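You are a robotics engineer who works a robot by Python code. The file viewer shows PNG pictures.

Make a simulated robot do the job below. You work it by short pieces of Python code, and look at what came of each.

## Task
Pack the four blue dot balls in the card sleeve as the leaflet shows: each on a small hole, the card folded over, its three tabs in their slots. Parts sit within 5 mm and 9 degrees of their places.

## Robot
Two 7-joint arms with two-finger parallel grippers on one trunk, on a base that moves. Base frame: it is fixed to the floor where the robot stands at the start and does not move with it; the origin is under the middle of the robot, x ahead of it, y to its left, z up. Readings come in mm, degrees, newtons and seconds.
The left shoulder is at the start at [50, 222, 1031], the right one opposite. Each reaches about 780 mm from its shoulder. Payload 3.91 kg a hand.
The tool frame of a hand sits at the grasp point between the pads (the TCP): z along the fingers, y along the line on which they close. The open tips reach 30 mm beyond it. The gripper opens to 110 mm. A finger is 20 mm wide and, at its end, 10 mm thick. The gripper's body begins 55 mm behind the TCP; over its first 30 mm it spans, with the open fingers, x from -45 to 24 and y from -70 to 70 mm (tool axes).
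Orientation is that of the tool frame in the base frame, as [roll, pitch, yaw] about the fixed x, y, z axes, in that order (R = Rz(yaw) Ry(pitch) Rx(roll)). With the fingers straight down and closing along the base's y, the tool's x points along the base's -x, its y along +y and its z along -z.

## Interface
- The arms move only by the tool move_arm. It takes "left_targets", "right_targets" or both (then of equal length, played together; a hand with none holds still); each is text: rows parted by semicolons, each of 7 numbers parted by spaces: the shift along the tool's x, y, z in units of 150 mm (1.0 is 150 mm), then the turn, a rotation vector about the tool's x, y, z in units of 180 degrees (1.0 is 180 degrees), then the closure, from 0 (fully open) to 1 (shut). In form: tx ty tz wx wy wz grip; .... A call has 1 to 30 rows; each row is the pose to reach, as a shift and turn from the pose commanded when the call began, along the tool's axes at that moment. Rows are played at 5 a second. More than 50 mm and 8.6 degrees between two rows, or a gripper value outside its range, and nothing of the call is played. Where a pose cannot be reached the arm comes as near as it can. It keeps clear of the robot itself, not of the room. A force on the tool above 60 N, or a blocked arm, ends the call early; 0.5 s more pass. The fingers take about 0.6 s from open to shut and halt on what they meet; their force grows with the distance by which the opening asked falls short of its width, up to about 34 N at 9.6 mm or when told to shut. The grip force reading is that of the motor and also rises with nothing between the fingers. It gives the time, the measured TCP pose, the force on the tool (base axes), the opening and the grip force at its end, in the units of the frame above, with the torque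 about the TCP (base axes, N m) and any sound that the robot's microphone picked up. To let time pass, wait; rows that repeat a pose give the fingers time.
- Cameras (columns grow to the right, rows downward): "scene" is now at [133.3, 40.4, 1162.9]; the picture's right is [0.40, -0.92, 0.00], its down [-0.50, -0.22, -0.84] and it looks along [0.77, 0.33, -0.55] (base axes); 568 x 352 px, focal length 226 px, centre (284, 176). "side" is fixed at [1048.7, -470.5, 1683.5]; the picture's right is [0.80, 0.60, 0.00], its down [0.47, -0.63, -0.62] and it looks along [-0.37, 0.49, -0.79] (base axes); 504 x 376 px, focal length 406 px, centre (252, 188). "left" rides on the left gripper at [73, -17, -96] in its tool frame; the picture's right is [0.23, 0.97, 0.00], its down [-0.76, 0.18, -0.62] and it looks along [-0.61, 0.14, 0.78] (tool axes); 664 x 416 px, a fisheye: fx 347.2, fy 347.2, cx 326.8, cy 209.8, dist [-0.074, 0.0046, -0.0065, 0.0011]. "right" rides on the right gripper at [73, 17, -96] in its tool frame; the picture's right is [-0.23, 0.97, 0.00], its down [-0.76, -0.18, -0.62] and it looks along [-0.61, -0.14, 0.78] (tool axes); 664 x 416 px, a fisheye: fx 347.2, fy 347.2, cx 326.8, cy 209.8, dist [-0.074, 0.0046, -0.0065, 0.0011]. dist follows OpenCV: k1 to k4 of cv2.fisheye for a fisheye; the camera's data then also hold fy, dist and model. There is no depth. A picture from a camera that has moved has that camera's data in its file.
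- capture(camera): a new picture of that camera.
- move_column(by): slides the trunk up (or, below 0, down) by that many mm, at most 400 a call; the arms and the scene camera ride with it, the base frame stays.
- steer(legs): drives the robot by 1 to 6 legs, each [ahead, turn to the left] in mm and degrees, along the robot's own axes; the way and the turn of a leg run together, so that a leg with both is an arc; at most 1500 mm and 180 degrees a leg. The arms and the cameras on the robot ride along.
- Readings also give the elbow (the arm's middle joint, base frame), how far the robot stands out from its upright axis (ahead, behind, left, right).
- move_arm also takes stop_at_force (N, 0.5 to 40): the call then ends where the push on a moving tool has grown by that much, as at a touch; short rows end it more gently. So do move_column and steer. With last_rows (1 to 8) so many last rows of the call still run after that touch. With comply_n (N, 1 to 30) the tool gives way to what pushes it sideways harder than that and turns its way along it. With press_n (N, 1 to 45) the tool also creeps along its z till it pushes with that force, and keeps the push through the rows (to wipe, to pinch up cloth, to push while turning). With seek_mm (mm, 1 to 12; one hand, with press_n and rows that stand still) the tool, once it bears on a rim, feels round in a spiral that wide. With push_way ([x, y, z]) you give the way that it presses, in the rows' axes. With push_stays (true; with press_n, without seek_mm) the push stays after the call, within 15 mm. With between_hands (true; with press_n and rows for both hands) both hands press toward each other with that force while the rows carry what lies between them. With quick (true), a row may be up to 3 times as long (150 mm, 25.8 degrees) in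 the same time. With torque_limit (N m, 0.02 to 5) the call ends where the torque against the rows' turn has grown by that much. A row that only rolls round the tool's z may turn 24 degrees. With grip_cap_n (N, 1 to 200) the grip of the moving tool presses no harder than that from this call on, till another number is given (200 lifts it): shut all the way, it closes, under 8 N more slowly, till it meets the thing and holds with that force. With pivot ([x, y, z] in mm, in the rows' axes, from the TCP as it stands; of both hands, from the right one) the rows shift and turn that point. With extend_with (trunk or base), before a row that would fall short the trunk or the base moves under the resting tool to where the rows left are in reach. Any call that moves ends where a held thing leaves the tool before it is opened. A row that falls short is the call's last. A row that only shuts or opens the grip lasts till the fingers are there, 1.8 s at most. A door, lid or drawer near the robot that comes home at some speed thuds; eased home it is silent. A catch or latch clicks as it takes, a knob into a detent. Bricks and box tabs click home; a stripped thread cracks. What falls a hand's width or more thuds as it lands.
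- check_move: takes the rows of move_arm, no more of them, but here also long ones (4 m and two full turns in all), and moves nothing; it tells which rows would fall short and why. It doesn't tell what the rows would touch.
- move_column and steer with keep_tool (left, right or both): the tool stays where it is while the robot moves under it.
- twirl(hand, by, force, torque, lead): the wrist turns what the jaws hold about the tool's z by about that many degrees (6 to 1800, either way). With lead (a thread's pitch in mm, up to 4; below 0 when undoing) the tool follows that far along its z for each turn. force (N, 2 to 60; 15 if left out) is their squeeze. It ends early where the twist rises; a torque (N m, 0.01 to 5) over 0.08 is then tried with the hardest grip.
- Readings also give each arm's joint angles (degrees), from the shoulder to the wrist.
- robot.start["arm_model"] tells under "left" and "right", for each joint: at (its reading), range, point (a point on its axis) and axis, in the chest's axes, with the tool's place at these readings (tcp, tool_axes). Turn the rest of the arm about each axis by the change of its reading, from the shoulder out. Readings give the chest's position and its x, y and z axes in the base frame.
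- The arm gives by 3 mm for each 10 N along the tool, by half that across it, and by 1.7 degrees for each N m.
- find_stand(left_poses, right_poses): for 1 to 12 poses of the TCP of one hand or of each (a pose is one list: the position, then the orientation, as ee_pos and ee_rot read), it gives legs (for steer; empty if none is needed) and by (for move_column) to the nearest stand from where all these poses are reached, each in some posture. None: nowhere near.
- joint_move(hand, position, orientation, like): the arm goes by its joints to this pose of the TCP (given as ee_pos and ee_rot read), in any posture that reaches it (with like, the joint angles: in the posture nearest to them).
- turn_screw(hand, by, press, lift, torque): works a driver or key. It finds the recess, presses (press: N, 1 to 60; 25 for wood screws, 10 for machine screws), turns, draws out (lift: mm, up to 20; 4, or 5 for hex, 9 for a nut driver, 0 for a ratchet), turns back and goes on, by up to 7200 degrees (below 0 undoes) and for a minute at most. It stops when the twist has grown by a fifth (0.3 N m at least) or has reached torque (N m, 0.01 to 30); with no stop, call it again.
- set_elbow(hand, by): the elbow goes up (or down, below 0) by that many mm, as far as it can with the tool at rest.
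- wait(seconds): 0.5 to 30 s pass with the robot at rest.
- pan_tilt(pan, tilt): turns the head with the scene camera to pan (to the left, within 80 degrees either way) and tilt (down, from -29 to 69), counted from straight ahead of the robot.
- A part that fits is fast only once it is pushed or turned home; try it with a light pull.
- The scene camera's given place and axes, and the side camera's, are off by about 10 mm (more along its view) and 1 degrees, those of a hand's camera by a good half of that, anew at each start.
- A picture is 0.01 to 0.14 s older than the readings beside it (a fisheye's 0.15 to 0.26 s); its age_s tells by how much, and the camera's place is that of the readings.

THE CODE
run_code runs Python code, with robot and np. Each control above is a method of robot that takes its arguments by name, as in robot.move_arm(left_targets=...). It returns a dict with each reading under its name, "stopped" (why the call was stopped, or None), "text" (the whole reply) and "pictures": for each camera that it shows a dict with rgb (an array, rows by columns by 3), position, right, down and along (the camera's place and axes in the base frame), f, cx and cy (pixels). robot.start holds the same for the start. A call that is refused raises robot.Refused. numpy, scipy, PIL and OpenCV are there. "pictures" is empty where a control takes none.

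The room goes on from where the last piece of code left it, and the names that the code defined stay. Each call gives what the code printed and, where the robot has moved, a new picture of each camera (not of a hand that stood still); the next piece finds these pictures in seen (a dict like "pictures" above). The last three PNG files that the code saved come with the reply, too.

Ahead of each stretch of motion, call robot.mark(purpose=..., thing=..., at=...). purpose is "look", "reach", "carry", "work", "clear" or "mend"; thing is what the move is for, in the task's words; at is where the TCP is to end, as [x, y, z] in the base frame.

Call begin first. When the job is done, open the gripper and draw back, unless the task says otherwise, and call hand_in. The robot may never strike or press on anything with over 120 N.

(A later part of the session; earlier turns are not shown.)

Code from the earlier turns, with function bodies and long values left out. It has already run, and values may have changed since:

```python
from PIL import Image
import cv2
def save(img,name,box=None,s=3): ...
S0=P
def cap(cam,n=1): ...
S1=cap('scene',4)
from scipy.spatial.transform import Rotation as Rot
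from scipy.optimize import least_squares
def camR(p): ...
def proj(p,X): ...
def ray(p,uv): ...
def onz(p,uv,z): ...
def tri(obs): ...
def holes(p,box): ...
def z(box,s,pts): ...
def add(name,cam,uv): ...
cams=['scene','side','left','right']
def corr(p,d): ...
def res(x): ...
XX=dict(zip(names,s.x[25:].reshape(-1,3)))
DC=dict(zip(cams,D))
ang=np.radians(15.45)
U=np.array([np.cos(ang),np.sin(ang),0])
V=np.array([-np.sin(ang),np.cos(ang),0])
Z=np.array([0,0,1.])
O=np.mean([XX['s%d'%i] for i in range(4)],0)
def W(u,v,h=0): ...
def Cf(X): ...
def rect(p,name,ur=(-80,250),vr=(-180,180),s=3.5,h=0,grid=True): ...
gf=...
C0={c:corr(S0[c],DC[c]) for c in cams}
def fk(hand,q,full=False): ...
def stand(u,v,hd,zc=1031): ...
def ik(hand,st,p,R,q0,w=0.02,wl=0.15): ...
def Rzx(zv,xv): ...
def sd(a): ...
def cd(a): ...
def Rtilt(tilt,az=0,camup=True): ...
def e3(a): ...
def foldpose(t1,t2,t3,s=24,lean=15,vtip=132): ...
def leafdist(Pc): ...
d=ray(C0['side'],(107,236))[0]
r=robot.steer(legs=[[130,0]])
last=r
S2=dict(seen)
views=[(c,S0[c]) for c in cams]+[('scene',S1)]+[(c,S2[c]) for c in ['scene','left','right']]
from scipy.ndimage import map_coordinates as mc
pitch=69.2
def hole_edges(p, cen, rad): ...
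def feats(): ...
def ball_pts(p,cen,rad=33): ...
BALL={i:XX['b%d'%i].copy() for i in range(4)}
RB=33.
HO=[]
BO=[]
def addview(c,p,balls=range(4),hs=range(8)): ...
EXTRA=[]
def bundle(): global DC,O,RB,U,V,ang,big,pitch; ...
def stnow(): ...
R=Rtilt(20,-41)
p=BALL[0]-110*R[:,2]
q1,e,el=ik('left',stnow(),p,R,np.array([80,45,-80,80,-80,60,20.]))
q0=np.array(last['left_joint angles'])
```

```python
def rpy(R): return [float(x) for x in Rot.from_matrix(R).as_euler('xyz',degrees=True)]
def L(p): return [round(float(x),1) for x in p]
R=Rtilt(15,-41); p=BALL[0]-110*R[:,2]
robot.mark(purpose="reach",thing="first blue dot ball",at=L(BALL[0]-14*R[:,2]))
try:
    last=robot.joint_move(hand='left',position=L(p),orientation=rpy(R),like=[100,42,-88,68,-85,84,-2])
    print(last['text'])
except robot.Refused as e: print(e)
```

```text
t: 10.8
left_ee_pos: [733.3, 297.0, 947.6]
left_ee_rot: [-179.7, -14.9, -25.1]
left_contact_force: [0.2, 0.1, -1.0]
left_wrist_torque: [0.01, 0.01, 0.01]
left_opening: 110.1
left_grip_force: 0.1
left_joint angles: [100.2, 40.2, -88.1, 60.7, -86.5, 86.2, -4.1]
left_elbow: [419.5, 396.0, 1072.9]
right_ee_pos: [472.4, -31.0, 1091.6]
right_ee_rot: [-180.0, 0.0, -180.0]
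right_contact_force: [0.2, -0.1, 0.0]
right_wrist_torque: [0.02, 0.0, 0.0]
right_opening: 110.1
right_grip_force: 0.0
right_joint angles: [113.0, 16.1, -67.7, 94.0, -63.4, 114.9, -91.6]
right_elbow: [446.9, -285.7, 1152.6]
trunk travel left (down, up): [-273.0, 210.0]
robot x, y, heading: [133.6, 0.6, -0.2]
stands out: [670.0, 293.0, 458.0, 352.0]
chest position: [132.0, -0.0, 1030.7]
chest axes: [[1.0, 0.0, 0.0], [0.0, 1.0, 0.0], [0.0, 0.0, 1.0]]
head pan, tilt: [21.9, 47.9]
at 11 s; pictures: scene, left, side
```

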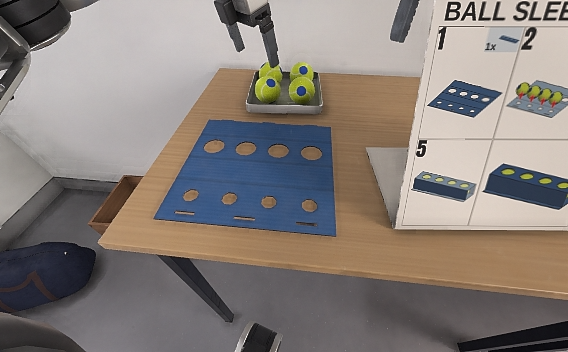

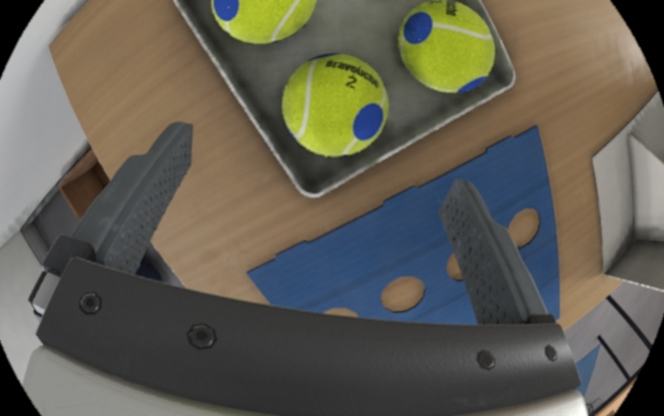

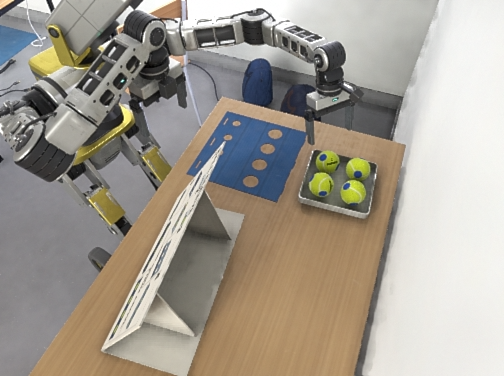

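```python
S3=dict(seen); addview('left',S3['left']); bundle()
def pose(h,r=None):
    r=r or last
    return np.array(r[h+'_ee_pos'],float),Rot.from_euler('xyz',r[h+'_ee_rot'],degrees=True).as_matrix()
def over(c,p,lines,name,box=None,s=2,col=(255,0,0)):
    q=corr(p,DC[c]); H,Wd=p['rgb'].shape[:2]; box=box or (0,0,Wd,H)
    im=np.array(Image.fromarray(p['rgb']).crop(box).resize((int((box[2]-box[0])*s),int((box[3]-box[1])*s)),Image.LANCZOS))
    for l in lines:
        l=np.atleast_2d(l)
        if len(l)>1: l=np.concatenate([np.linspace(a,b,8) for a,b in zip(l[:-1],l[1:])])
        l=l[(l-q['position'])@q['along']>5]
        if len(l)==0: continue
        uv=((proj(q,l)-box[:2])*s-0.5).round().astype(np.int32)
        if len(uv)==1: cv2.circle(im,tuple(int(x) for x in uv[0]),3,col,1)
        else: cv2.polylines(im,[uv],False,col,1,cv2.LINE_AA)
    Image.fromarray(im).save(name)
def fing(h,r=None):
    r=r or last; p,R=pose(h,r); o=r[h+'_opening']/2; out=[]
    for s in (1,-1):
        out.append(np.array([[10,s*o,-20],[10,s*o,30],[-10,s*o,30],[-10,s*o,-20]])@R.T+p)
        out.append(np.array([[10,s*o,30],[10,s*(o+10),30],[-10,s*(o+10),30],[-10,s*o,30]])@R.T+p)
    return out
over('left',S3['left'],fing('left'),'a.png',(80,80,560,330),3)
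over('right',S0['right'],fing('right',robot.start),'b.png',(100,80,580,330),3)
over('scene',S0['scene'],fing('right',robot.start)+fing('left',robot.start),'c.png',(140,40,450,170),4.5)
```

```text
left 0 [7, 5, 6, 0]
O [456.2 182.6 804.5] ang 15.94 pitch 69.39 big 132.8 RB 32.38 rms 0.53
[[ -0.67   1.67  19.77   0.04   0.28  -0.13]
 [  2.89  -2.59 -15.95  -0.49  -0.3    0.54]
 [  3.13   1.91   0.85  -0.42  -0.95   0.32]
 [  2.45   3.93  -1.49   0.65  -0.09   0.11]]
[[320.1  15.   36.8]
 [326.3 -72.   35.9]
 [407.7  20.   35.6]
 [412.3 -66.3  36.5]]
at 11 s; pictures: a.png, b.png, c.png
```

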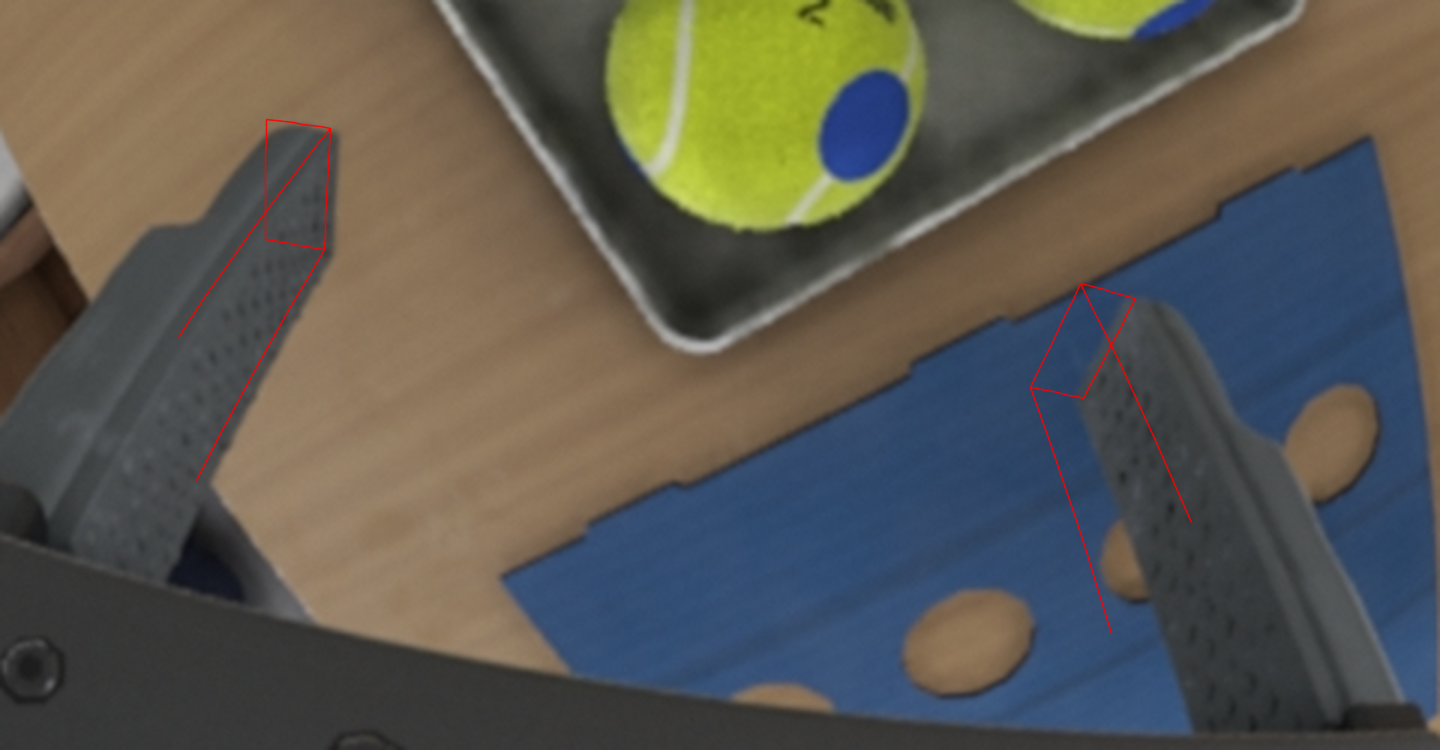

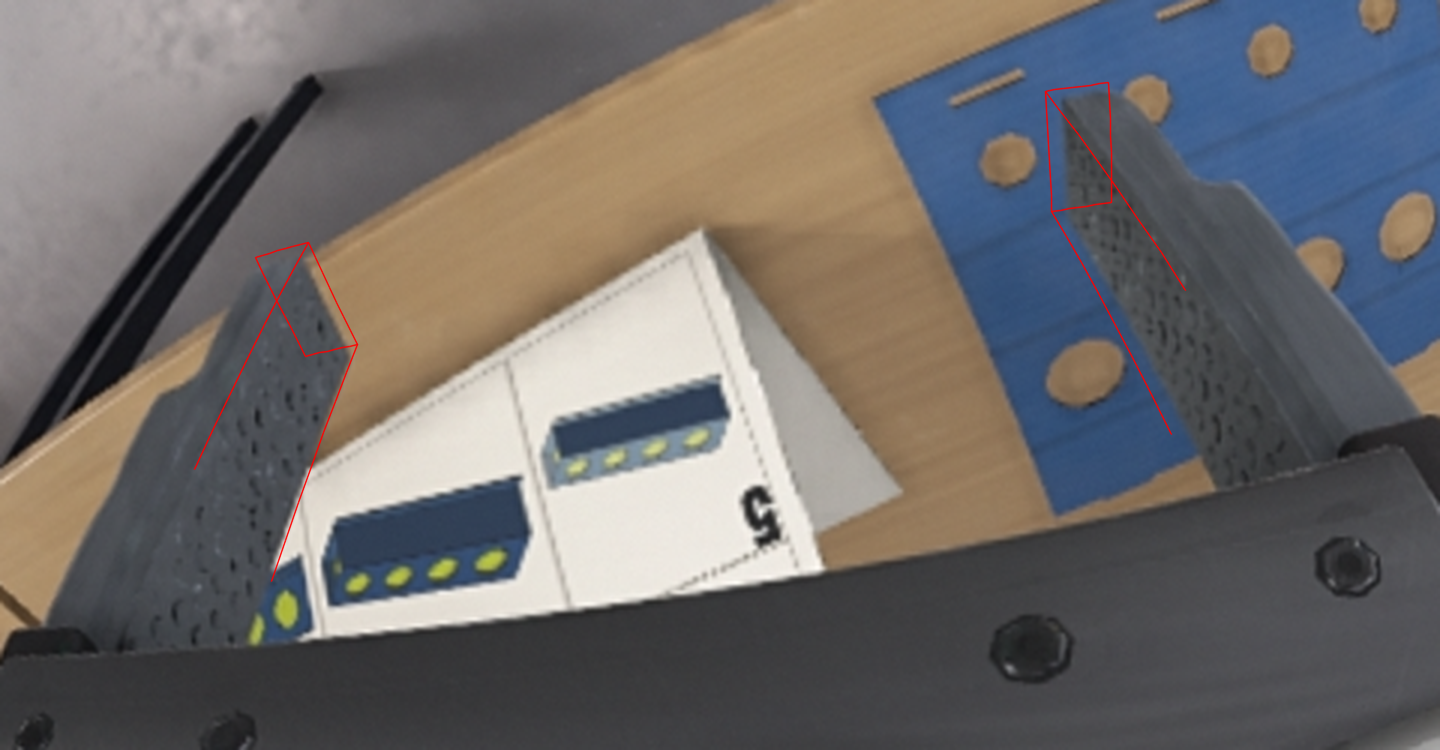

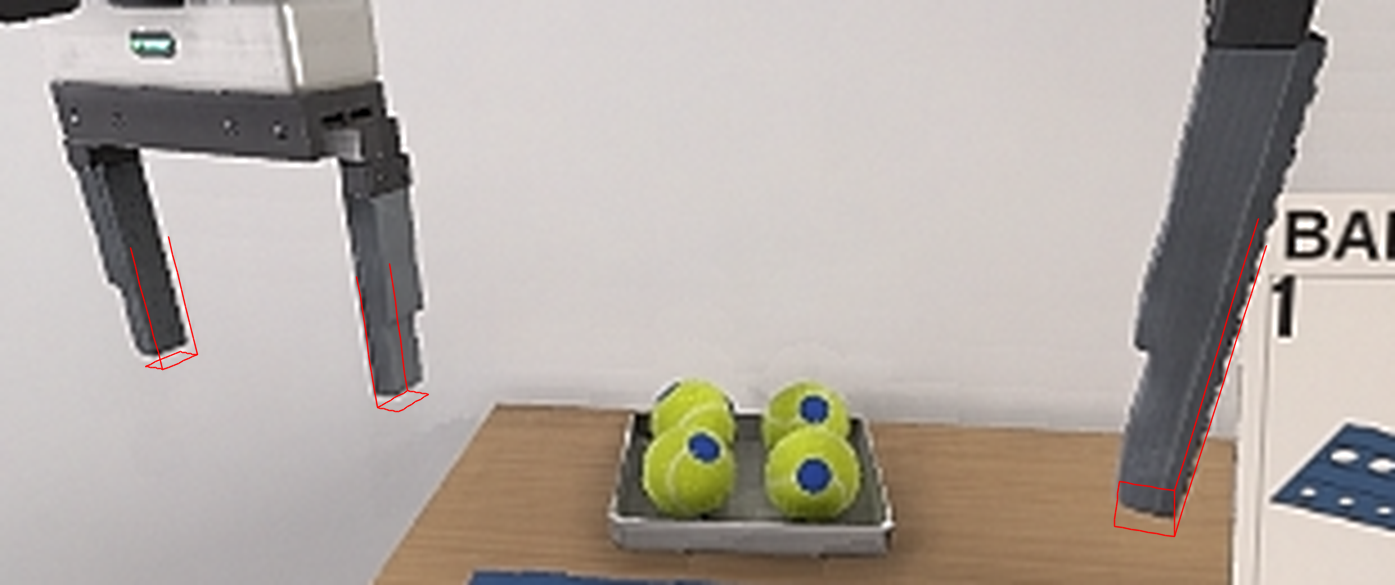

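```python
def corr(p,d):
    q=dict(p); R=camR(p)
    q['position']=p['position']+d[:3]@R
    q['right'],q['down'],q['along']=Rot.from_rotvec(np.radians(d[3:6])).as_matrix()@R
    if len(d)>6: q['f']=p['f']*(1+d[6]/100)
    return q
DC={c:np.r_[DC[c][:6],0] for c in cams}
FO=[]  # cam,pic,hand,reading,sx,sy,uv
for (sx,sy),uv in zip([(1,-1),(-1,-1),(1,1),(-1,1)],z((80,80),3,[(339,131),(333,255),(1128,297),(1079,399)])): FO.append(('left',S3['left'],'left',last,sx,sy,np.array(uv)))
for (sx,sy),uv in zip([(1,-1),(-1,-1),(1,1),(-1,1)],z((100,80),3,[(305,260),(350,357),(1063,98),(1071,214)])): FO.append(('right',S0['right'],'right',robot.start,sx,sy,np.array(uv)))
for (h,sx,sy),uv in zip([('left',-1,1),('left',1,-1),('right',1,1)],z((140,40),4.5,[(188,344),(376,394),(1173,517)])): FO.append(('scene',S0['scene'],h,robot.start,sx,sy,np.array(uv)))
HO.append(('left',S3['left'],5,np.array(z((80,80),3,[(968,642)])[0])))
HO.append(('left',S3['left'],7,np.array(z((80,80),3,[(1332,443)])[0])))
FG=np.array([10,0,30.])
def bundle():
    global O,ang,U,V,pitch,RB,DC,big,FG
    def un(x): return dict(zip(cams,x[:28].reshape(4,7))),x[28:31],x[31],x[32],x[33],x[34],x[35:47].reshape(4,3),x[47:50]
    def f(x):
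        D,o,a,pt,bg,rb,B,fg=un(x); a=np.radians(a)
        u=np.array([np.cos(a),np.sin(a),0]); v=np.array([-np.sin(a),np.cos(a),0]); r=[]; cc={}
        def C(c,p):
            if id(p) not in cc: cc[id(p)]=corr(p,D[c])
            return cc[id(p)]
        for c,p,i,uv in HO: r+=list((proj(C(c,p),o+(i//4)*bg*u+(1.5-i%4)*pt*v)[0]-uv)/0.35)
        for c,p,h,rd,sx,sy,uv in FO:
            pp,R=pose(h,rd); r+=list((proj(C(c,p),pp+R@[sx*fg[0],sy*(rd[h+'_opening']/2+fg[1]),fg[2]])[0]-uv)/0.6)
        for c,p,i,pts in BO:
            q=C(c,p); d=ray(q,pts); w=B[i]-q['position']; L_=np.linalg.norm(w)
            r+=list((np.arccos(d@w/L_/np.linalg.norm(d,axis=1))-np.arcsin(rb/L_))*q['f']/2.0)
        for g in EXTRA: r+=list(g(o,B,rb))
        sg=np.array([[5,5,10,.6,.6,.6,1],[5,5,10,.6,.6,.6,1],[3,3,5,.35,.35,.35,1],[3,3,5,.35,.35,.35,1]])
        return np.array(r+list((x[:28].reshape(4,7)/sg).ravel())+list((fg-[10,0,30])/1.0))
    x0=np.r_[np.ravel([DC[c] for c in cams]),O,np.degrees(ang),pitch,132,RB,np.ravel([BALL[i] for i in range(4)]),FG]
    s=least_squares(f,x0,loss='soft_l1',f_scale=2,max_nfev=40,x_scale='jac')
    DC,O,a,pitch,big,RB,B,FG=un(s.x); ang=np.radians(a)
    U=np.array([np.cos(ang),np.sin(ang),0]); V=np.array([-np.sin(ang),np.cos(ang),0])
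    for i in range(4): BALL[i]=B[i]
    print('O',O.round(1),'ang',round(a,2),'pitch',round(pitch,2),'big',round(big,1),'RB',round(RB,2),'FG',FG.round(1),'rms',np.sqrt(np.mean(s.fun[:2*len(HO)]**2)).round(2),s.fun[2*len(HO):2*len(HO)+2*len(FO)].round(1))
    print(np.array([DC[c] for c in cams]).round(2)); print(Cf(B).round(1),B.round(1))
bundle(); addview('left',S3['left'],hs=[]); bundle()
```

```text
O [455.2 179.2 802.5] ang 15.74 pitch 68.95 big 132.0 RB 32.18 FG [ 9.5  0.7 29.9] rms 0.87 [-0.5  1.2 -0.2 -0.1  0.2  0.2 -0.9 -0.3 -0.8 -1.5  1.  -0.9  0.7  1.1 -0.4  1.6 -0.8  0.7 -1.8  1.5 -0.9  0.2]
[[-0.2   3.63 23.61  0.22  0.02 -0.24 -0.39]
 [ 1.8  -1.44 -2.72 -0.44 -0.16  0.22 -0.37]
 [-1.21  1.06  8.7  -0.94 -0.78  0.1  -0.78]
 [ 2.73  2.5   2.4   0.47  0.35  0.02 -0.35]]
[[318.4  14.8  35.5]
 [323.7 -71.6  34.6]
 [405.1  19.9  34.3]
 [409.3 -65.8  35.1]] [[757.6 279.7 838. ]
 [786.2 198.  837.1]
 [839.7 308.2 836.8]
 [867.  226.9 837.6]]
left 0 [28, 29, 14, 0]
O [455.  179.1 802.6] ang 15.76 pitch 68.91 big 132.1 RB 32.05 FG [ 9.5  1.  30. ] rms 0.86 [-0.3  1.5  0.   0.1  0.2  0.2 -0.8 -0.3 -0.9 -1.6  0.9 -1.   0.8  1.2 -0.4  1.6 -0.8  0.8 -1.5  1.6 -1.2  0.1]
[[-0.33  3.77 23.91  0.21  0.01 -0.24 -0.5 ]
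 [ 1.74 -0.91 -0.55 -0.5  -0.17  0.32 -0.18]
 [-1.13  1.06  7.83 -0.93 -0.73  0.08 -0.63]
 [ 2.77  2.52  1.71  0.47  0.36  0.04 -0.28]]
[[317.8  14.8  35.9]
 [323.3 -72.   35.2]
 [403.1  19.4  35.4]
 [408.5 -65.8  35.8]] [[756.8 279.6 838.5]
 [785.7 197.6 837.8]
 [837.7 307.2 838. ]
 [866.1 226.8 838.4]]
at 11 s; pictures: none, as the robot has not moved
```

```python
from scipy.spatial.transform import Slerp
CMD={'left':(np.array(L(p)),R.copy()),'right':pose('right')}
print(CMD['left'][0],last['left_ee_pos'])
OP={'left':110.,'right':110.}
def path(h,wps,vmax=40,wmax=7,blend=25,nmin=1,start=None,n=None):
    # wps: (pos,R,opening); corners rounded, eased ends
    p0,R0,o0=start or (*CMD[h],OP[h])
    Ps=np.array([p0]+[w[0] for w in wps]); Rs=Rot.from_matrix([R0]+[w[1] for w in wps]); Os=np.array([o0]+[w[2] for w in wps],float)
    d=np.maximum(np.maximum(np.linalg.norm(np.diff(Ps,axis=0),axis=1),np.degrees((Rs[:-1].inv()*Rs[1:]).magnitude())*vmax/wmax),0.5)
    s=np.r_[0,np.cumsum(d)]; b=blend if len(wps)>1 else 0.01
    b=max(b,min(vmax*0.9,s[-1]/4))
    n=n or max(nmin,int(np.ceil((s[-1]+2*b)/vmax))); sl=Slerp(s,Rs); out=[]
    for t in np.linspace(-b,s[-1]+b,n+1)[1:]:
        ts=np.clip(t+np.linspace(-b,b,21),0,s[-1])
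        out.append((np.array([np.interp(ts,s,Ps[:,k]).mean() for k in range(3)]),sl(ts).mean().as_matrix(),np.interp(ts,s,Os).mean()))
    return out
def rows(h,ps,base=None):
    p0,R0=base or CMD[h]
    return "; ".join(" ".join("%.5f"%x for x in np.r_[R0.T@(p-p0)/150,Rot.from_matrix(R0.T@R).as_rotvec()/np.pi,np.clip(1-o/110,0,1)]) for p,R,o in ps)
def args(l,r):
    n=max(len(l or []),len(r or [])); kw={}
    for h,ps in (('left',l),('right',r)):
        if ps: kw[h+'_targets']=rows(h,list(ps)+[ps[-1]]*(n-len(ps)))
    return kw
def chk(l=None,r=None):
    t=robot.check_move(**args(l,r))['text']; print('check:',t); return t.startswith('every row is in reach')
STD=set(robot.start)
def rep(hs):
    print('t',last['t'],'stopped',last['stopped'],{k:last[k] for k in last if k not in STD})
    for h in hs:
        print(' ',h,'card',Cf(last[h+'_ee_pos']).round(1),'err',(pose(h)[0]-CMD[h][0]).round(1),round(np.degrees(Rot.from_matrix(pose(h)[1].T@CMD[h][1]).magnitude()),1),'F',(np.array([U,V,Z])@last[h+'_contact_force']).round(1),'T',(np.array([U,V,Z])@last[h+'_wrist_torque']).round(2),'open',last[h+'_opening'],last[h+'_grip_force'],'q',np.round(last[h+'_joint angles']),'el',Cf(last[h+'_elbow']).round())
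def go(l=None,r=None,**kw):
    global last
    last=robot.move_arm(**args(l,r),**kw); hs=[]
    for h,ps in (('left',l),('right',r)):
        if ps: CMD[h]=(ps[-1][0].copy(),ps[-1][1].copy()); OP[h]=ps[-1][2]; hs.append(h)
    rep(hs)
    if last['stopped']:
        for h in hs: CMD[h]=pose(h)
    return last
Rg=Rtilt(15,-41); pg=BALL[0]-14*Rg[:,2]
l=path('left',[(pg-45*Rg[:,2],Rg,80),(pg,Rg,80)],vmax=20)
rr=path('right',[(np.array([430,-130,1060.]),CMD['right'][1],110)],n=len(l))
if chk(l,rr):
    robot.mark(purpose="reach",thing="first blue dot ball",at=L(pg))
    go(l,rr)
    if not last['stopped']:
        G0=last['pictures']
        go([(pg,Rg,0)],grip_cap_n=12)
```

```text
[734.1 297.  947.5] [733.3, 297.0, 947.6]
check: every row is in reach
t 12.7 stopped None {"left joints allow a turn about the tool's z of": [160.0, -170.0], "right joints allow a turn about the tool's z of": [300.0, -80.0]}
  left card [317.2  15.7  49.7] err [ 2.4 -0.9  0.2] 0.4 F [0.7 0.6 0.2] T [-0.03  0.03  0.01] open 80.7 0.0 q [ 90.  36. -90.  56. -89.  76.  -5.] el [ 36. 200. 232.]
  right card [-109.2 -290.1  256.7] err [-1.3  0.3 -0.7] 0.1 F [ 0.1 -1.3 -0.8] T [-0.03  0.01  0.  ] open 110.1 0.0 q [125.  41. -83. 116. -52. 104. -98.] el [-231. -536.  367.]
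t 14.4 stopped None {'left_mean force': [0.04, -0.03, -0.09], 'right_mean force': [0.02, -0.07, 0.09], "left joints allow a turn about the tool's z of": [160.0, -170.0]}
  left card [317.3  15.6  49.7] err [ 2.5 -0.9  0.2] 0.3 F [0.  0.  0.4] T [ 0.02 -0.01  0.02] open 64.7 10.6 q [ 90.  36. -90.  56. -89.  76.  -6.] el [ 36. 200. 232.]
at 14 s; pictures: scene, right, left, side
```

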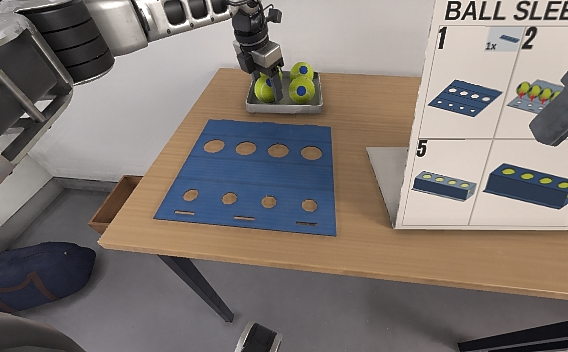

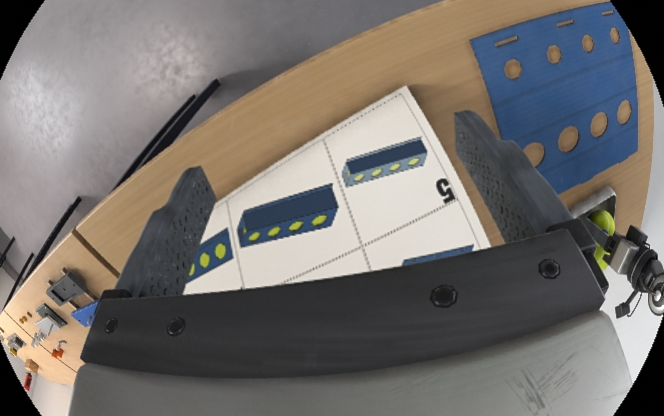

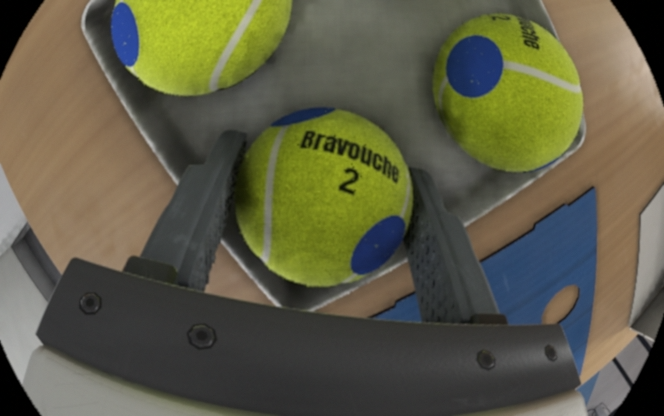

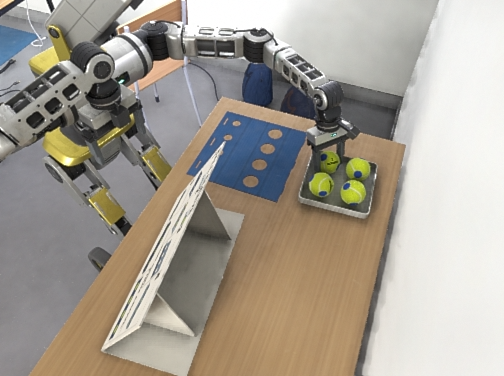

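```python
S4=dict(seen)
EXTRA.append(lambda o,B,rb:[(rb-32.6)/0.2])
addview('left',S4['left'],balls=[1,2],hs=[]); addview('right',S4['right'],balls=[]); bundle()
def fitball(c,p,cen):
    q=corr(p,DC[c])
    for k in range(2):
        pts=ball_pts(q,cen,RB); d=ray(q,pts); d/=np.linalg.norm(d,axis=1)[:,None]
        def f(x):
            w=x-q['position']; L_=np.linalg.norm(w); return (np.arccos(d@w/L_)-np.arcsin(RB/L_))*q['f']
        cen=least_squares(f,cen,loss='soft_l1').x
    return cen,len(pts)
def inhand(pic):
    p,R=pose('left'); c,n=fitball('left',pic,p+14*R[:,2]); b=R.T@(c-p); print('in hand',b.round(1),n); return b
bh=inhand(S4['left'])
def sync(*hs):
    for h in hs: CMD[h]=pose(h)
def hole(i,h): return W(0,(1.5-i)*pitch,h)
def carry(i,Rp,hh=42):
    sync('left'); p0,R0=CMD['left']; b=np.array([bh[0],0,bh[2]])
    l=path('left',[(p0+85*Z,R0,0),(hole(i,135)-Rp@b,Rp,0),(hole(i,hh)-Rp@b,Rp,0)],vmax=38)
    if chk(l):
        robot.mark(purpose="carry",thing="blue dot ball to its small hole",at=L(hole(i,30)-Rp@b))
        go(l)
Rp=Rtilt(10,-55)
carry(0,Rp)
```

```text
left 0 [29, 16]
right 7 []
O [455.3 179.4 803.7] ang 15.81 pitch 68.81 big 131.8 RB 32.04 FG [ 9.6  1.5 30. ] rms 0.9 [-0.2  2.3  0.3  0.7  0.1  0.5 -1.  -0.1 -1.  -2.1  0.7 -1.4  1.   2.  -0.4  2.4 -0.6  1.6 -0.8  2.6 -2.2  1. ]
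[[-0.18  3.49 24.33  0.14  0.07 -0.26 -0.69]
 [ 1.47 -1.47  0.69 -0.52 -0.2   0.43 -0.06]
 [-1.04  0.61  5.74 -0.72 -0.69  0.07 -0.25]
 [ 2.45  2.21 -0.15  0.65  0.22  0.17  0.01]]
[[317.5  14.4  36.2]
 [321.7 -71.4  36.6]
 [401.7  18.6  36.6]
 [407.5 -66.   36.7]] [[756.9 279.7 839.9]
 [784.2 198.4 840.3]
 [836.7 306.7 840.3]
 [865.3 227.  840.4]]
in hand [-3.9 -0.4 12.5] 29
check: every row is in reach
t 18.0 stopped None {"left joints allow a turn about the tool's z of": [180.0, -150.0]}
  left card [ -1.  100.2  55.6] err [-1.4 -2.1  0.6] 0.3 F [ 0.3 -0.8 -1. ] T [0.02 0.01 0.01] open 64.7 10.3 q [ 93.  87. -89. 141. -89.  83.  15.] el [-136.  390.  230.]
at 18 s; pictures: scene, left, side
```

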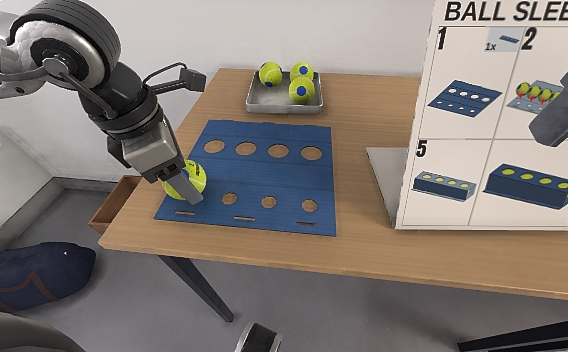

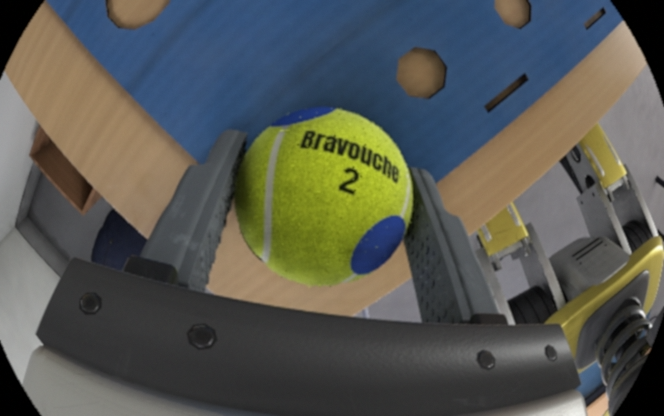

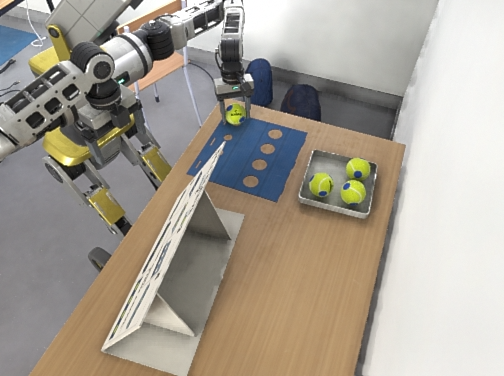

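```python
S5=dict(seen)
def circ(c,r,a=None,b=None):
    a=U if a is None else a; b=V if b is None else b
    return np.array([c+r*(cd(t)*a+sd(t)*b) for t in range(0,361,20)])
def cardlines(t1=0,t2=0,t3=0,du=0,dv=0):
    out=[]; w=lambda u,v,h=0: W(u+du,v+dv,h)
    out.append(np.array([w(36,146),w(-52,146),w(-52,-146),w(36,-146),w(36,146)]))
    for i in range(4): out.append(circ(w(0,(1.5-i)*pitch),13))
    for v in (-100,0,100): out.append(np.array([w(-39,v-17),w(-39,v+17),w(-33,v+17),w(-33,v-17),w(-39,v-17)]))
    p=w(36,0); a=0
    for k,(t,l) in enumerate([(t1,60),(t2,72),(t3,57.5)]):
        a+=t; q=p+l*e3(a); out.append(np.array([p+146*V,q+146*V,q-146*V,p-146*V]))
        if k==1:
            for i in range(4): out.append(circ(p+36*e3(a)+(1.5-i)*pitch*V,22,e3(a),V))
        if k==2:
            for v in (-100,0,100): out.append(np.array([q+(v-15)*V,q+(v-15)*V+3.5*e3(a),q+(v+15)*V+3.5*e3(a),q+(v+15)*V]))
        p=q
    return out
over('left',S5['left'],cardlines(),'a.png',(60,0,640,260),2.4)
c,n=fitball('side',S5['side'],hole(0,42)); print(Cf(c).round(1),n)
p,R=pose('left'); print(Cf(p+R@bh).round(1))
over('scene',S5['scene'],cardlines()+fing('left'),'b.png',(140,110,350,250),5)
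```

```text
[ 3.1 94.4 46.7] 29
[ -1.7 101.8  42.6]
at 18 s; pictures: a.png, b.png
```

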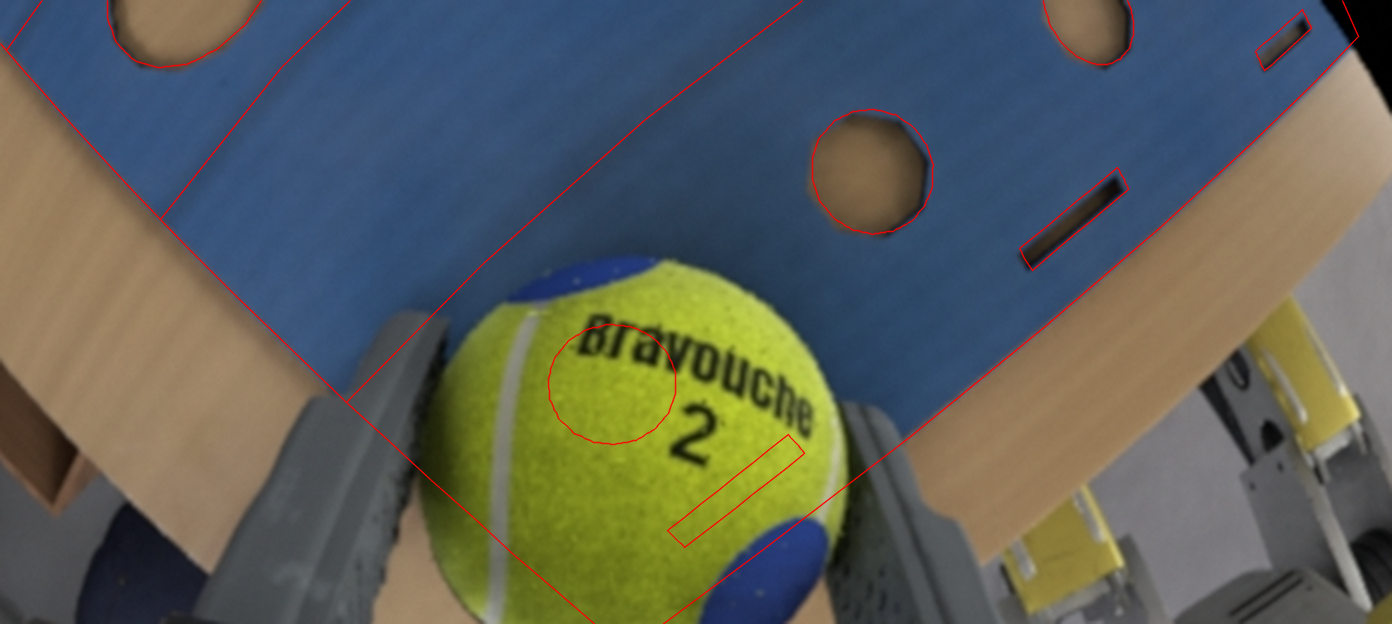

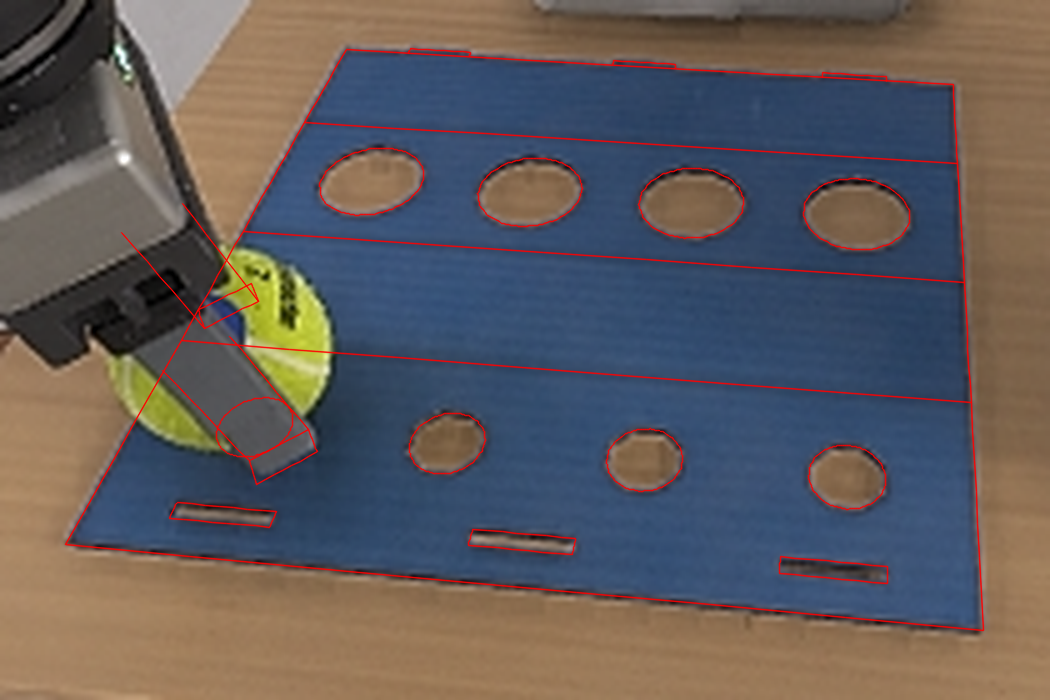

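```python
def setdown(i,Rp,hh=27.5):
    sync('left'); b=np.array([bh[0],0,bh[2]]); p0=CMD['left'][0]; p1=hole(i,hh)-Rp@b
    l=[(np.r_[p1[:2],p0[2]+(p1[2]-p0[2])*t],Rp,0) for t in (0.3,0.52,0.7,0.82,0.92,1)]
    go(l,stop_at_force=2.5)
    p,R=pose('left'); print('ball at',Cf(p+R@b).round(1)); return Cf(p+R@b)
c=setdown(0,Rp)
if last['stopped'] and c[2]<34:
    robot.mark(purpose="clear",thing="first blue dot ball",at=L(CMD['left'][0]))
    go([(*CMD['left'],80)])
```

```text
t 19.5 stopped stopped in row 5 (left hand): the force on the tool changed by as much as was asked; the commanded pose now lies on the row's line, as far along as the tool got {"left joints allow a turn about the tool's z of": [180.0, -150.0], 'stopped in row 5 (left hand)': "the force on the tool changed by as much as was asked; the commanded pose now lies on the row's line, as far along as the tool got"}
  left card [  0.1 102.5  45.1] err [-1.   0.4  4.6] 0.3 F [0.5 0.2 0. ] T [ 0.02 -0.04  0.01] open 64.7 9.7 q [ 92.  87. -90. 141. -92.  81.  15.] el [-138.  390.  226.]
ball at [ -0.9 103.8  32.1]
t 20.0 stopped None {'left_mean force': [-0.34, 0.22, 0.02], 'right_mean force': [-0.09, 0.02, -0.19], "left joints allow a turn about the tool's z of": [180.0, -150.0]}
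  left card [  0.2 102.9  44.8] err [ 0.   0.4 -0.3] 0.0 F [-0.2  0.4  0.6] T [ 0.01 -0.01 -0.01] open 79.8 0.1 q [ 92.  88. -90. 141. -92.  81.  15.] el [-140.  391.  228.]
at 20 s; pictures: scene, left, side
```

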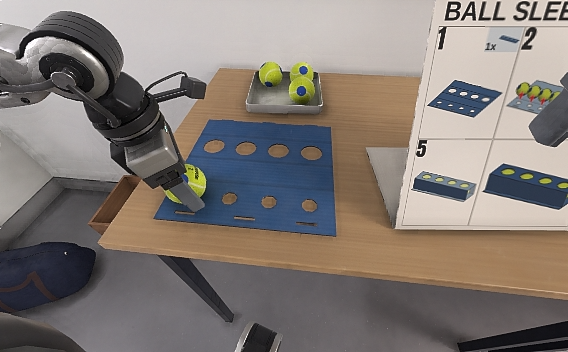

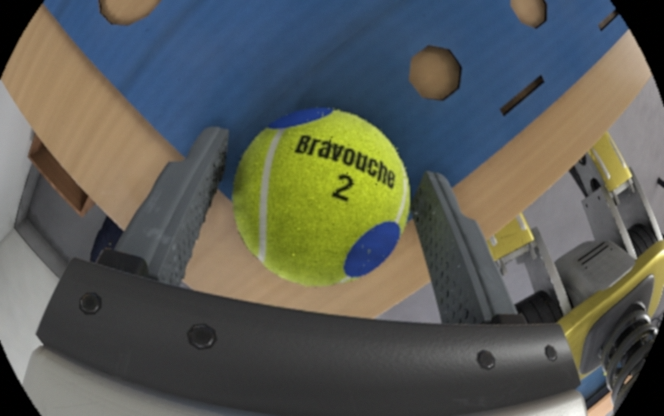

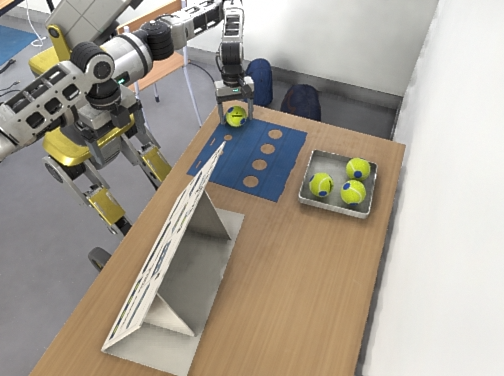

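```python
print(Cf(fitball('left',seen['left'],hole(0,31))[0]).round(1))
addview('left',S5['left'],balls=[],hs=[1]); addview('left',seen['left'],balls=[],hs=[1])
def fetch(k,Rg,name,bias=2.0):
    sync('left'); p0,R0=CMD['left']; pg=BALL[k]-13*Rg[:,2]-bias*U
    l=path('left',[(p0+85*Z,R0,80),(pg+50*Z-50*Rg[:,2],Rg,80),(pg,Rg,80)],vmax=38)
    if chk(l):
        robot.mark(purpose="reach",thing=name+" blue dot ball",at=L(pg))
        go(l)
        c,n=fitball('left',last['pictures']['left'],BALL[k]); p,R=pose('left'); b=R.T@(c-p); print('ball in tool',b.round(1),n)
        if not last['stopped'] and abs(b[0])<6 and abs(b[1])<6:
            go([(pg,Rg,0)],grip_cap_n=12); return True
fetch(1,Rtilt(25,-41),'second')
```

```text
[  0.3 104.6  32.8]
left 1 []
left 1 []
check: every row is in reach
t 23.6 stopped None {"left joints allow a turn about the tool's z of": [170.0, -170.0]}
  left card [314.5 -68.2  48.8] err [-0.9 -0.8  0.4] 0.2 F [0.8 0.5 0.3] T [0.01 0.01 0.01] open 79.8 0.0 q [ 87.  32. -86.  62. -96.  66.   5.] el [ 42. 178. 216.]
Traceback (most recent call last):
  File "code19", line 13, in <module>
    fetch(1,Rtilt(25,-41),'second')
    ~~~~~^^^^^^^^^^^^^^^^^^^^^^^^^^
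  File "code19", line 10, in fetch
    c,n=fitball('left',last['pictures']['left'],BALL[k]); p,R=pose('left'); b=R.T@(c-p); print('ball in tool',b.round(1),n)
                       ~~~~~~~~~~~~~~~~^^^^^^^^
KeyError: 'left'
at 24 s; pictures: scene, left, side
```

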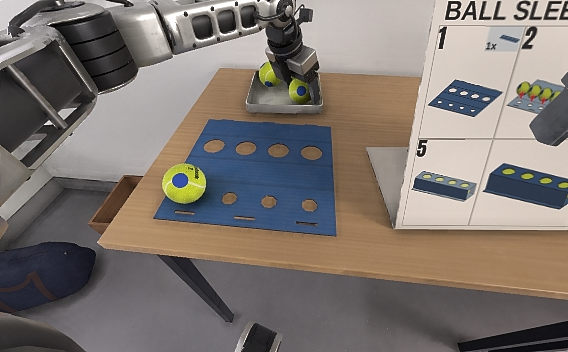

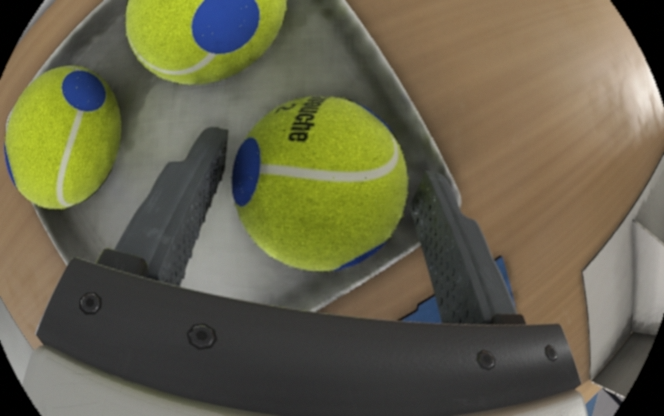

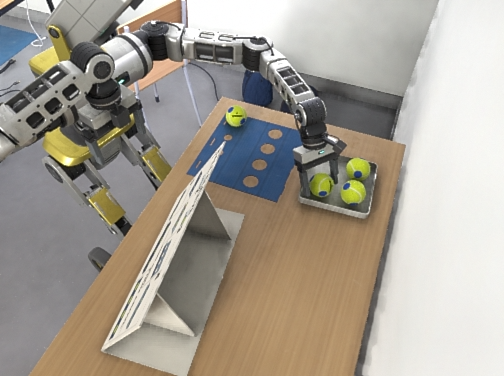

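```python
def fetch(k,Rg,name,bias=0.5):
    sync('left'); p0,R0=CMD['left']; pg=BALL[k]-13*Rg[:,2]-bias*U
    l=path('left',[(p0+85*Z,R0,80),(pg+50*Z-50*Rg[:,2],Rg,80),(pg,Rg,78)],vmax=38)
    if chk(l):
        robot.mark(purpose="reach",thing=name+" blue dot ball",at=L(pg))
        go(l)
        c,n=fitball('left',cap('left'),BALL[k]); p,R=pose('left'); b=R.T@(c-p); print('ball in tool',b.round(1),n)
        return not last['stopped'] and abs(b[0])<6 and abs(b[1])<6
def place(i,Rp,name):
    global bh
    go([(*CMD['left'],0)],grip_cap_n=12)
    assert 62<last['left_opening']<67
    bh=inhand(cap('left'))
    carry(i,Rp,41); assert not last['stopped']
    c=setdown(i,Rp,29)
    if c[2]<34.5:
        robot.mark(purpose="clear",thing=name+" blue dot ball",at=L(CMD['left'][0]))
        go([(*CMD['left'],80)])
        print('seated',Cf(fitball('left',cap('left'),hole(i,32))[0]).round(1))
place(1,Rtilt(10,-65),'second')
```

```text
t 25.2 stopped None {'left_mean force': [-0.09, -0.09, 0.21], 'right_mean force': [0.12, -0.01, 0.08], "left joints allow a turn about the tool's z of": [170.0, -170.0]}
  left card [314.3 -69.2  50. ] err [-0.8 -1.8  1.6] 0.3 F [ 0.1 -0.4  0.2] T [0.01 0.02 0.01] open 64.9 9.7 q [ 87.  32. -86.  62. -96.  66.   6.] el [ 42. 178. 216.]
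in hand [-0.1 -0.4 16.3] 35
check: every row is in reach
t 28.8 stopped None {"left joints allow a turn about the tool's z of": [190.0, -150.0]}
  left card [-0.3 37.1 56.2] err [ 0.8  0.5 -0.9] 0.4 F [ 0.7  0.4 -0.9] T [0.   0.   0.05] open 64.9 9.5 q [ 92.  72. -88. 139. -90.  82.  19.] el [-66. 351. 230.]
t 30.2 stopped stopped in row 5 (left hand): the force on the tool changed by as much as was asked; the commanded pose now lies on the row's line, as far along as the tool got {"left joints allow a turn about the tool's z of": [190.0, -150.0], 'stopped in row 5 (left hand)': "the force on the tool changed by as much as was asked; the commanded pose now lies on the row's line, as far along as the tool got"}
  left card [-0.2 37.  47.2] err [0.9 0.4 2.1] 0.4 F [-0.1 -0.6  0.4] T [0.   0.   0.01] open 64.9 9.7 q [ 91.  72. -89. 140. -92.  81.  19.] el [-69. 351. 229.]
ball at [ 1.  34.5 31.2]
t 30.8 stopped None {'left_mean force': [-0.06, -0.06, 0.07], 'right_mean force': [-0.09, 0.16, 0.09], "left joints allow a turn about the tool's z of": [190.0, -150.0]}
  left card [-0.2 36.9 47.1] err [ 0.  -0.1 -0.1] 0.0 F [ 0.4 -0.4  0.2] T [ 0.    0.   -0.01] open 79.7 0.0 q [ 91.  72. -89. 140. -92.  81.  19.] el [-69. 351. 229.]
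seated [-0.5 35.6 32.9]
at 31 s; pictures: scene, left, side
```

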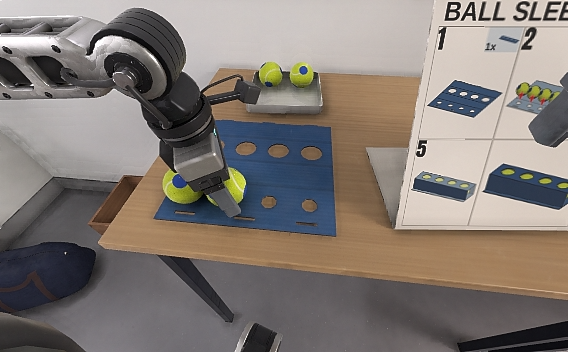

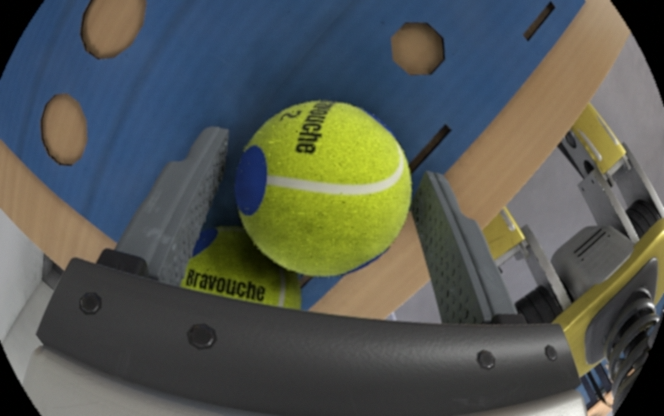

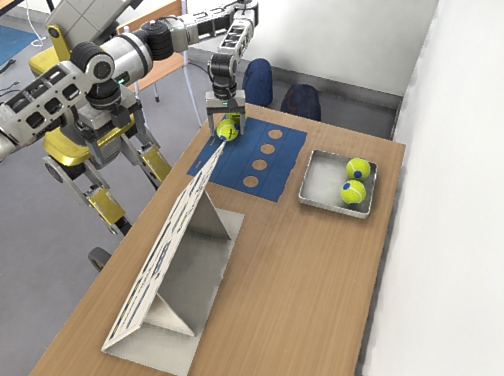

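```python
addview('left',seen['left'],balls=[],hs=[2,4])
if fetch(2,Rtilt(36,-35),'third'):
    place(2,Rtilt(10,-65),'third')
```

```text
left 1 []
check: every row is in reach
t 34.5 stopped None {"left joints allow a turn about the tool's z of": [160.0, -180.0]}
  left card [395.3  22.6  47.7] err [ 0.4 -0.3  0.6] 0.4 F [-0.5  1.1  1.2] T [0.02 0.02 0.  ] open 79.7 0.0 q [ 84.  34. -80.  44. -91.  55. -12.] el [ 36. 192. 204.]
ball in tool [-3.2 -0.9 17.5] 34
t 36.0 stopped None {'left_mean force': [-0.06, -0.15, -0.15], 'right_mean force': [0.17, -0.07, 0.07], "left joints allow a turn about the tool's z of": [160.0, -180.0]}
  left card [395.2  22.7  47.7] err [ 0.3 -0.2  0.6] 0.4 F [-0.5  0.5  0.2] T [-0.02 -0.    0.  ] open 64.4 9.2 q [ 84.  34. -80.  44. -91.  55. -12.] el [ 36. 192. 204.]
in hand [-2.6 -0.9 17.2] 32
check: every row is in reach
t 40.1 stopped None {"left joints allow a turn about the tool's z of": [200.0, -140.0]}
  left card [ -2.4 -35.6  59.5] err [-1.7 -2.1  1.1] 0.5 F [-0.4 -0.4 -1. ] T [ 0.   -0.02  0.02] open 64.4 10.0 q [ 93.  54. -88. 134. -91.  83.  31.] el [ -6. 283. 236.]
t 41.7 stopped stopped in row 6 (left hand): the force on the tool changed by as much as was asked; the commanded pose now lies on the row's line, as far along as the tool got {"left joints allow a turn about the tool's z of": [200.0, -140.0], 'stopped in row 6 (left hand)': "the force on the tool changed by as much as was asked; the commanded pose now lies on the row's line, as far along as the tool got"}
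  left card [ -0.6 -32.3  46.1] err [-0.8  1.5 -0.3] 0.4 F [-0.6  0.1 -0.3] T [-0.01  0.01  0.  ] open 64.4 9.6 q [ 91.  54. -90. 134. -94.  82.  31.] el [ -5. 285. 233.]
ball at [ -0.4 -32.6  28.7]
t 42.3 stopped None {'left_mean force': [0.07, 0.07, 0.28], 'right_mean force': [0.07, -0.3, 0.15], "left joints allow a turn about the tool's z of": [200.0, -140.0]}
  left card [ -0.6 -32.4  46. ] err [ 0.  -0.1 -0.1] 0.0 F [-1.   0.2  0. ] T [0.   0.01 0.01] open 79.7 0.0 q [ 91.  54. -90. 134. -94.  82.  31.] el [ -5. 285. 233.]
seated [ -1.9 -33.4  32.7]
at 42 s; pictures: scene, left, side
```

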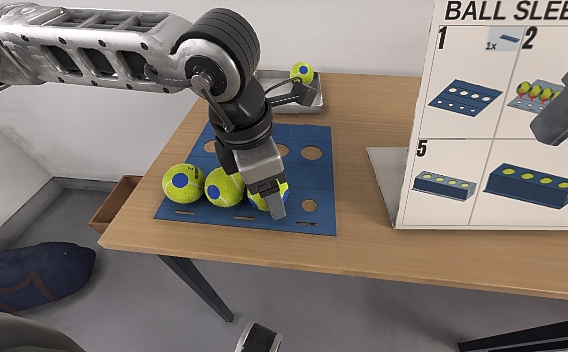

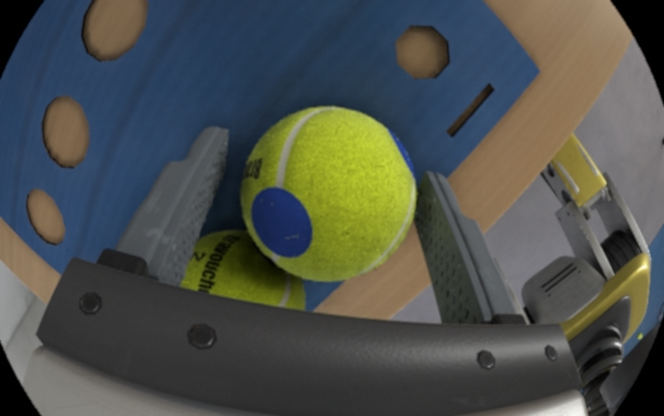

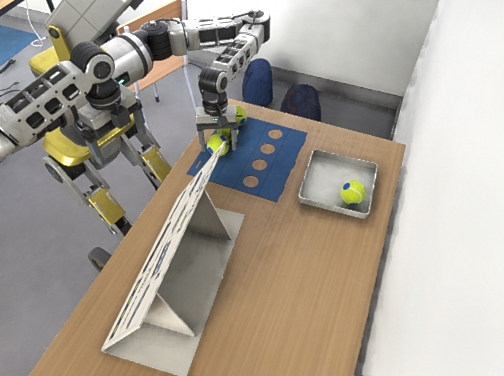

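```python
addview('left',seen['left'],balls=[],hs=[3,5])
BALL[3]=BALL[3]+np.array([0,0,-2.])
if fetch(3,Rtilt(41,-26),'fourth'):
    place(3,Rtilt(10,-65),'fourth')
```

```text
left 1 []
check: every row is in reach
t 46.2 stopped None {"left joints allow a turn about the tool's z of": [180.0, -160.0]}
  left card [399.4 -62.4  46.6] err [ 0.  -0.1  2.1] 0.3 F [-1.  -0.6  0.2] T [0.01 0.01 0.  ] open 79.7 0.1 q [  83.   26.  -83.   47. -106.   48.   14.] el [ 39. 147. 200.]
ball in tool [-3.2  2.8 15.2] 32
t 47.6 stopped None {'left_mean force': [0.05, 0.17, -0.06], 'right_mean force': [0.02, 0.25, -0.07], "left joints allow a turn about the tool's z of": [180.0, -160.0]}
  left card [400.  -63.4  45.7] err [ 0.9 -0.9  1.2] 0.3 F [-0.6  0.1 -0.5] T [-0.01  0.02  0.04] open 64.4 10.0 q [  84.   26.  -83.   46. -106.   49.   13.] el [ 45. 147. 194.]
in hand [-3.8  2.2 13.3] 33
check: every row is in reach
t 51.6 stopped None {"left joints allow a turn about the tool's z of": [210.0, -130.0]}
  left card [  -0.8 -103.2   50.6] err [-1.7  0.9 -4.1] 0.4 F [-0.1  1.3 -0.4] T [0.   0.01 0.  ] open 64.4 9.4 q [ 92.  38. -89. 126. -94.  83.  39.] el [ 30. 210. 233.]
t 53.2 stopped stopped in row 5 (left hand): the force on the tool changed by as much as was asked; the commanded pose now lies on the row's line, as far along as the tool got {"left joints allow a turn about the tool's z of": [210.0, -130.0], 'stopped in row 5 (left hand)': "the force on the tool changed by as much as was asked; the commanded pose now lies on the row's line, as far along as the tool got"}
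  left card [   2.8 -104.5   47.6] err [2.1 0.6 4.9] 0.4 F [-0.6 -0.3 -0.5] T [-0.03  0.02  0.  ] open 64.4 9.8 q [ 91.  38. -89. 125. -95.  82.  38.] el [ 34. 212. 226.]
ball at [   2.2 -103.2   33.9]
t 53.7 stopped None {'left_mean force': [-0.41, -0.26, -0.21], 'right_mean force': [-0.57, 0.01, -0.08], "left joints allow a turn about the tool's z of": [210.0, -130.0]}
  left card [   2.8 -104.5   47.6] err [0. 0. 0.] 0.0 F [ 0.7  0.2 -0.6] T [ 0.01 -0.    0.01] open 79.8 0.1 q [ 91.  38. -89. 125. -95.  82.  38.] el [ 34. 212. 226.]
seated [  -0.7 -102.5   33.3]
at 54 s; pictures: scene, left, side
```

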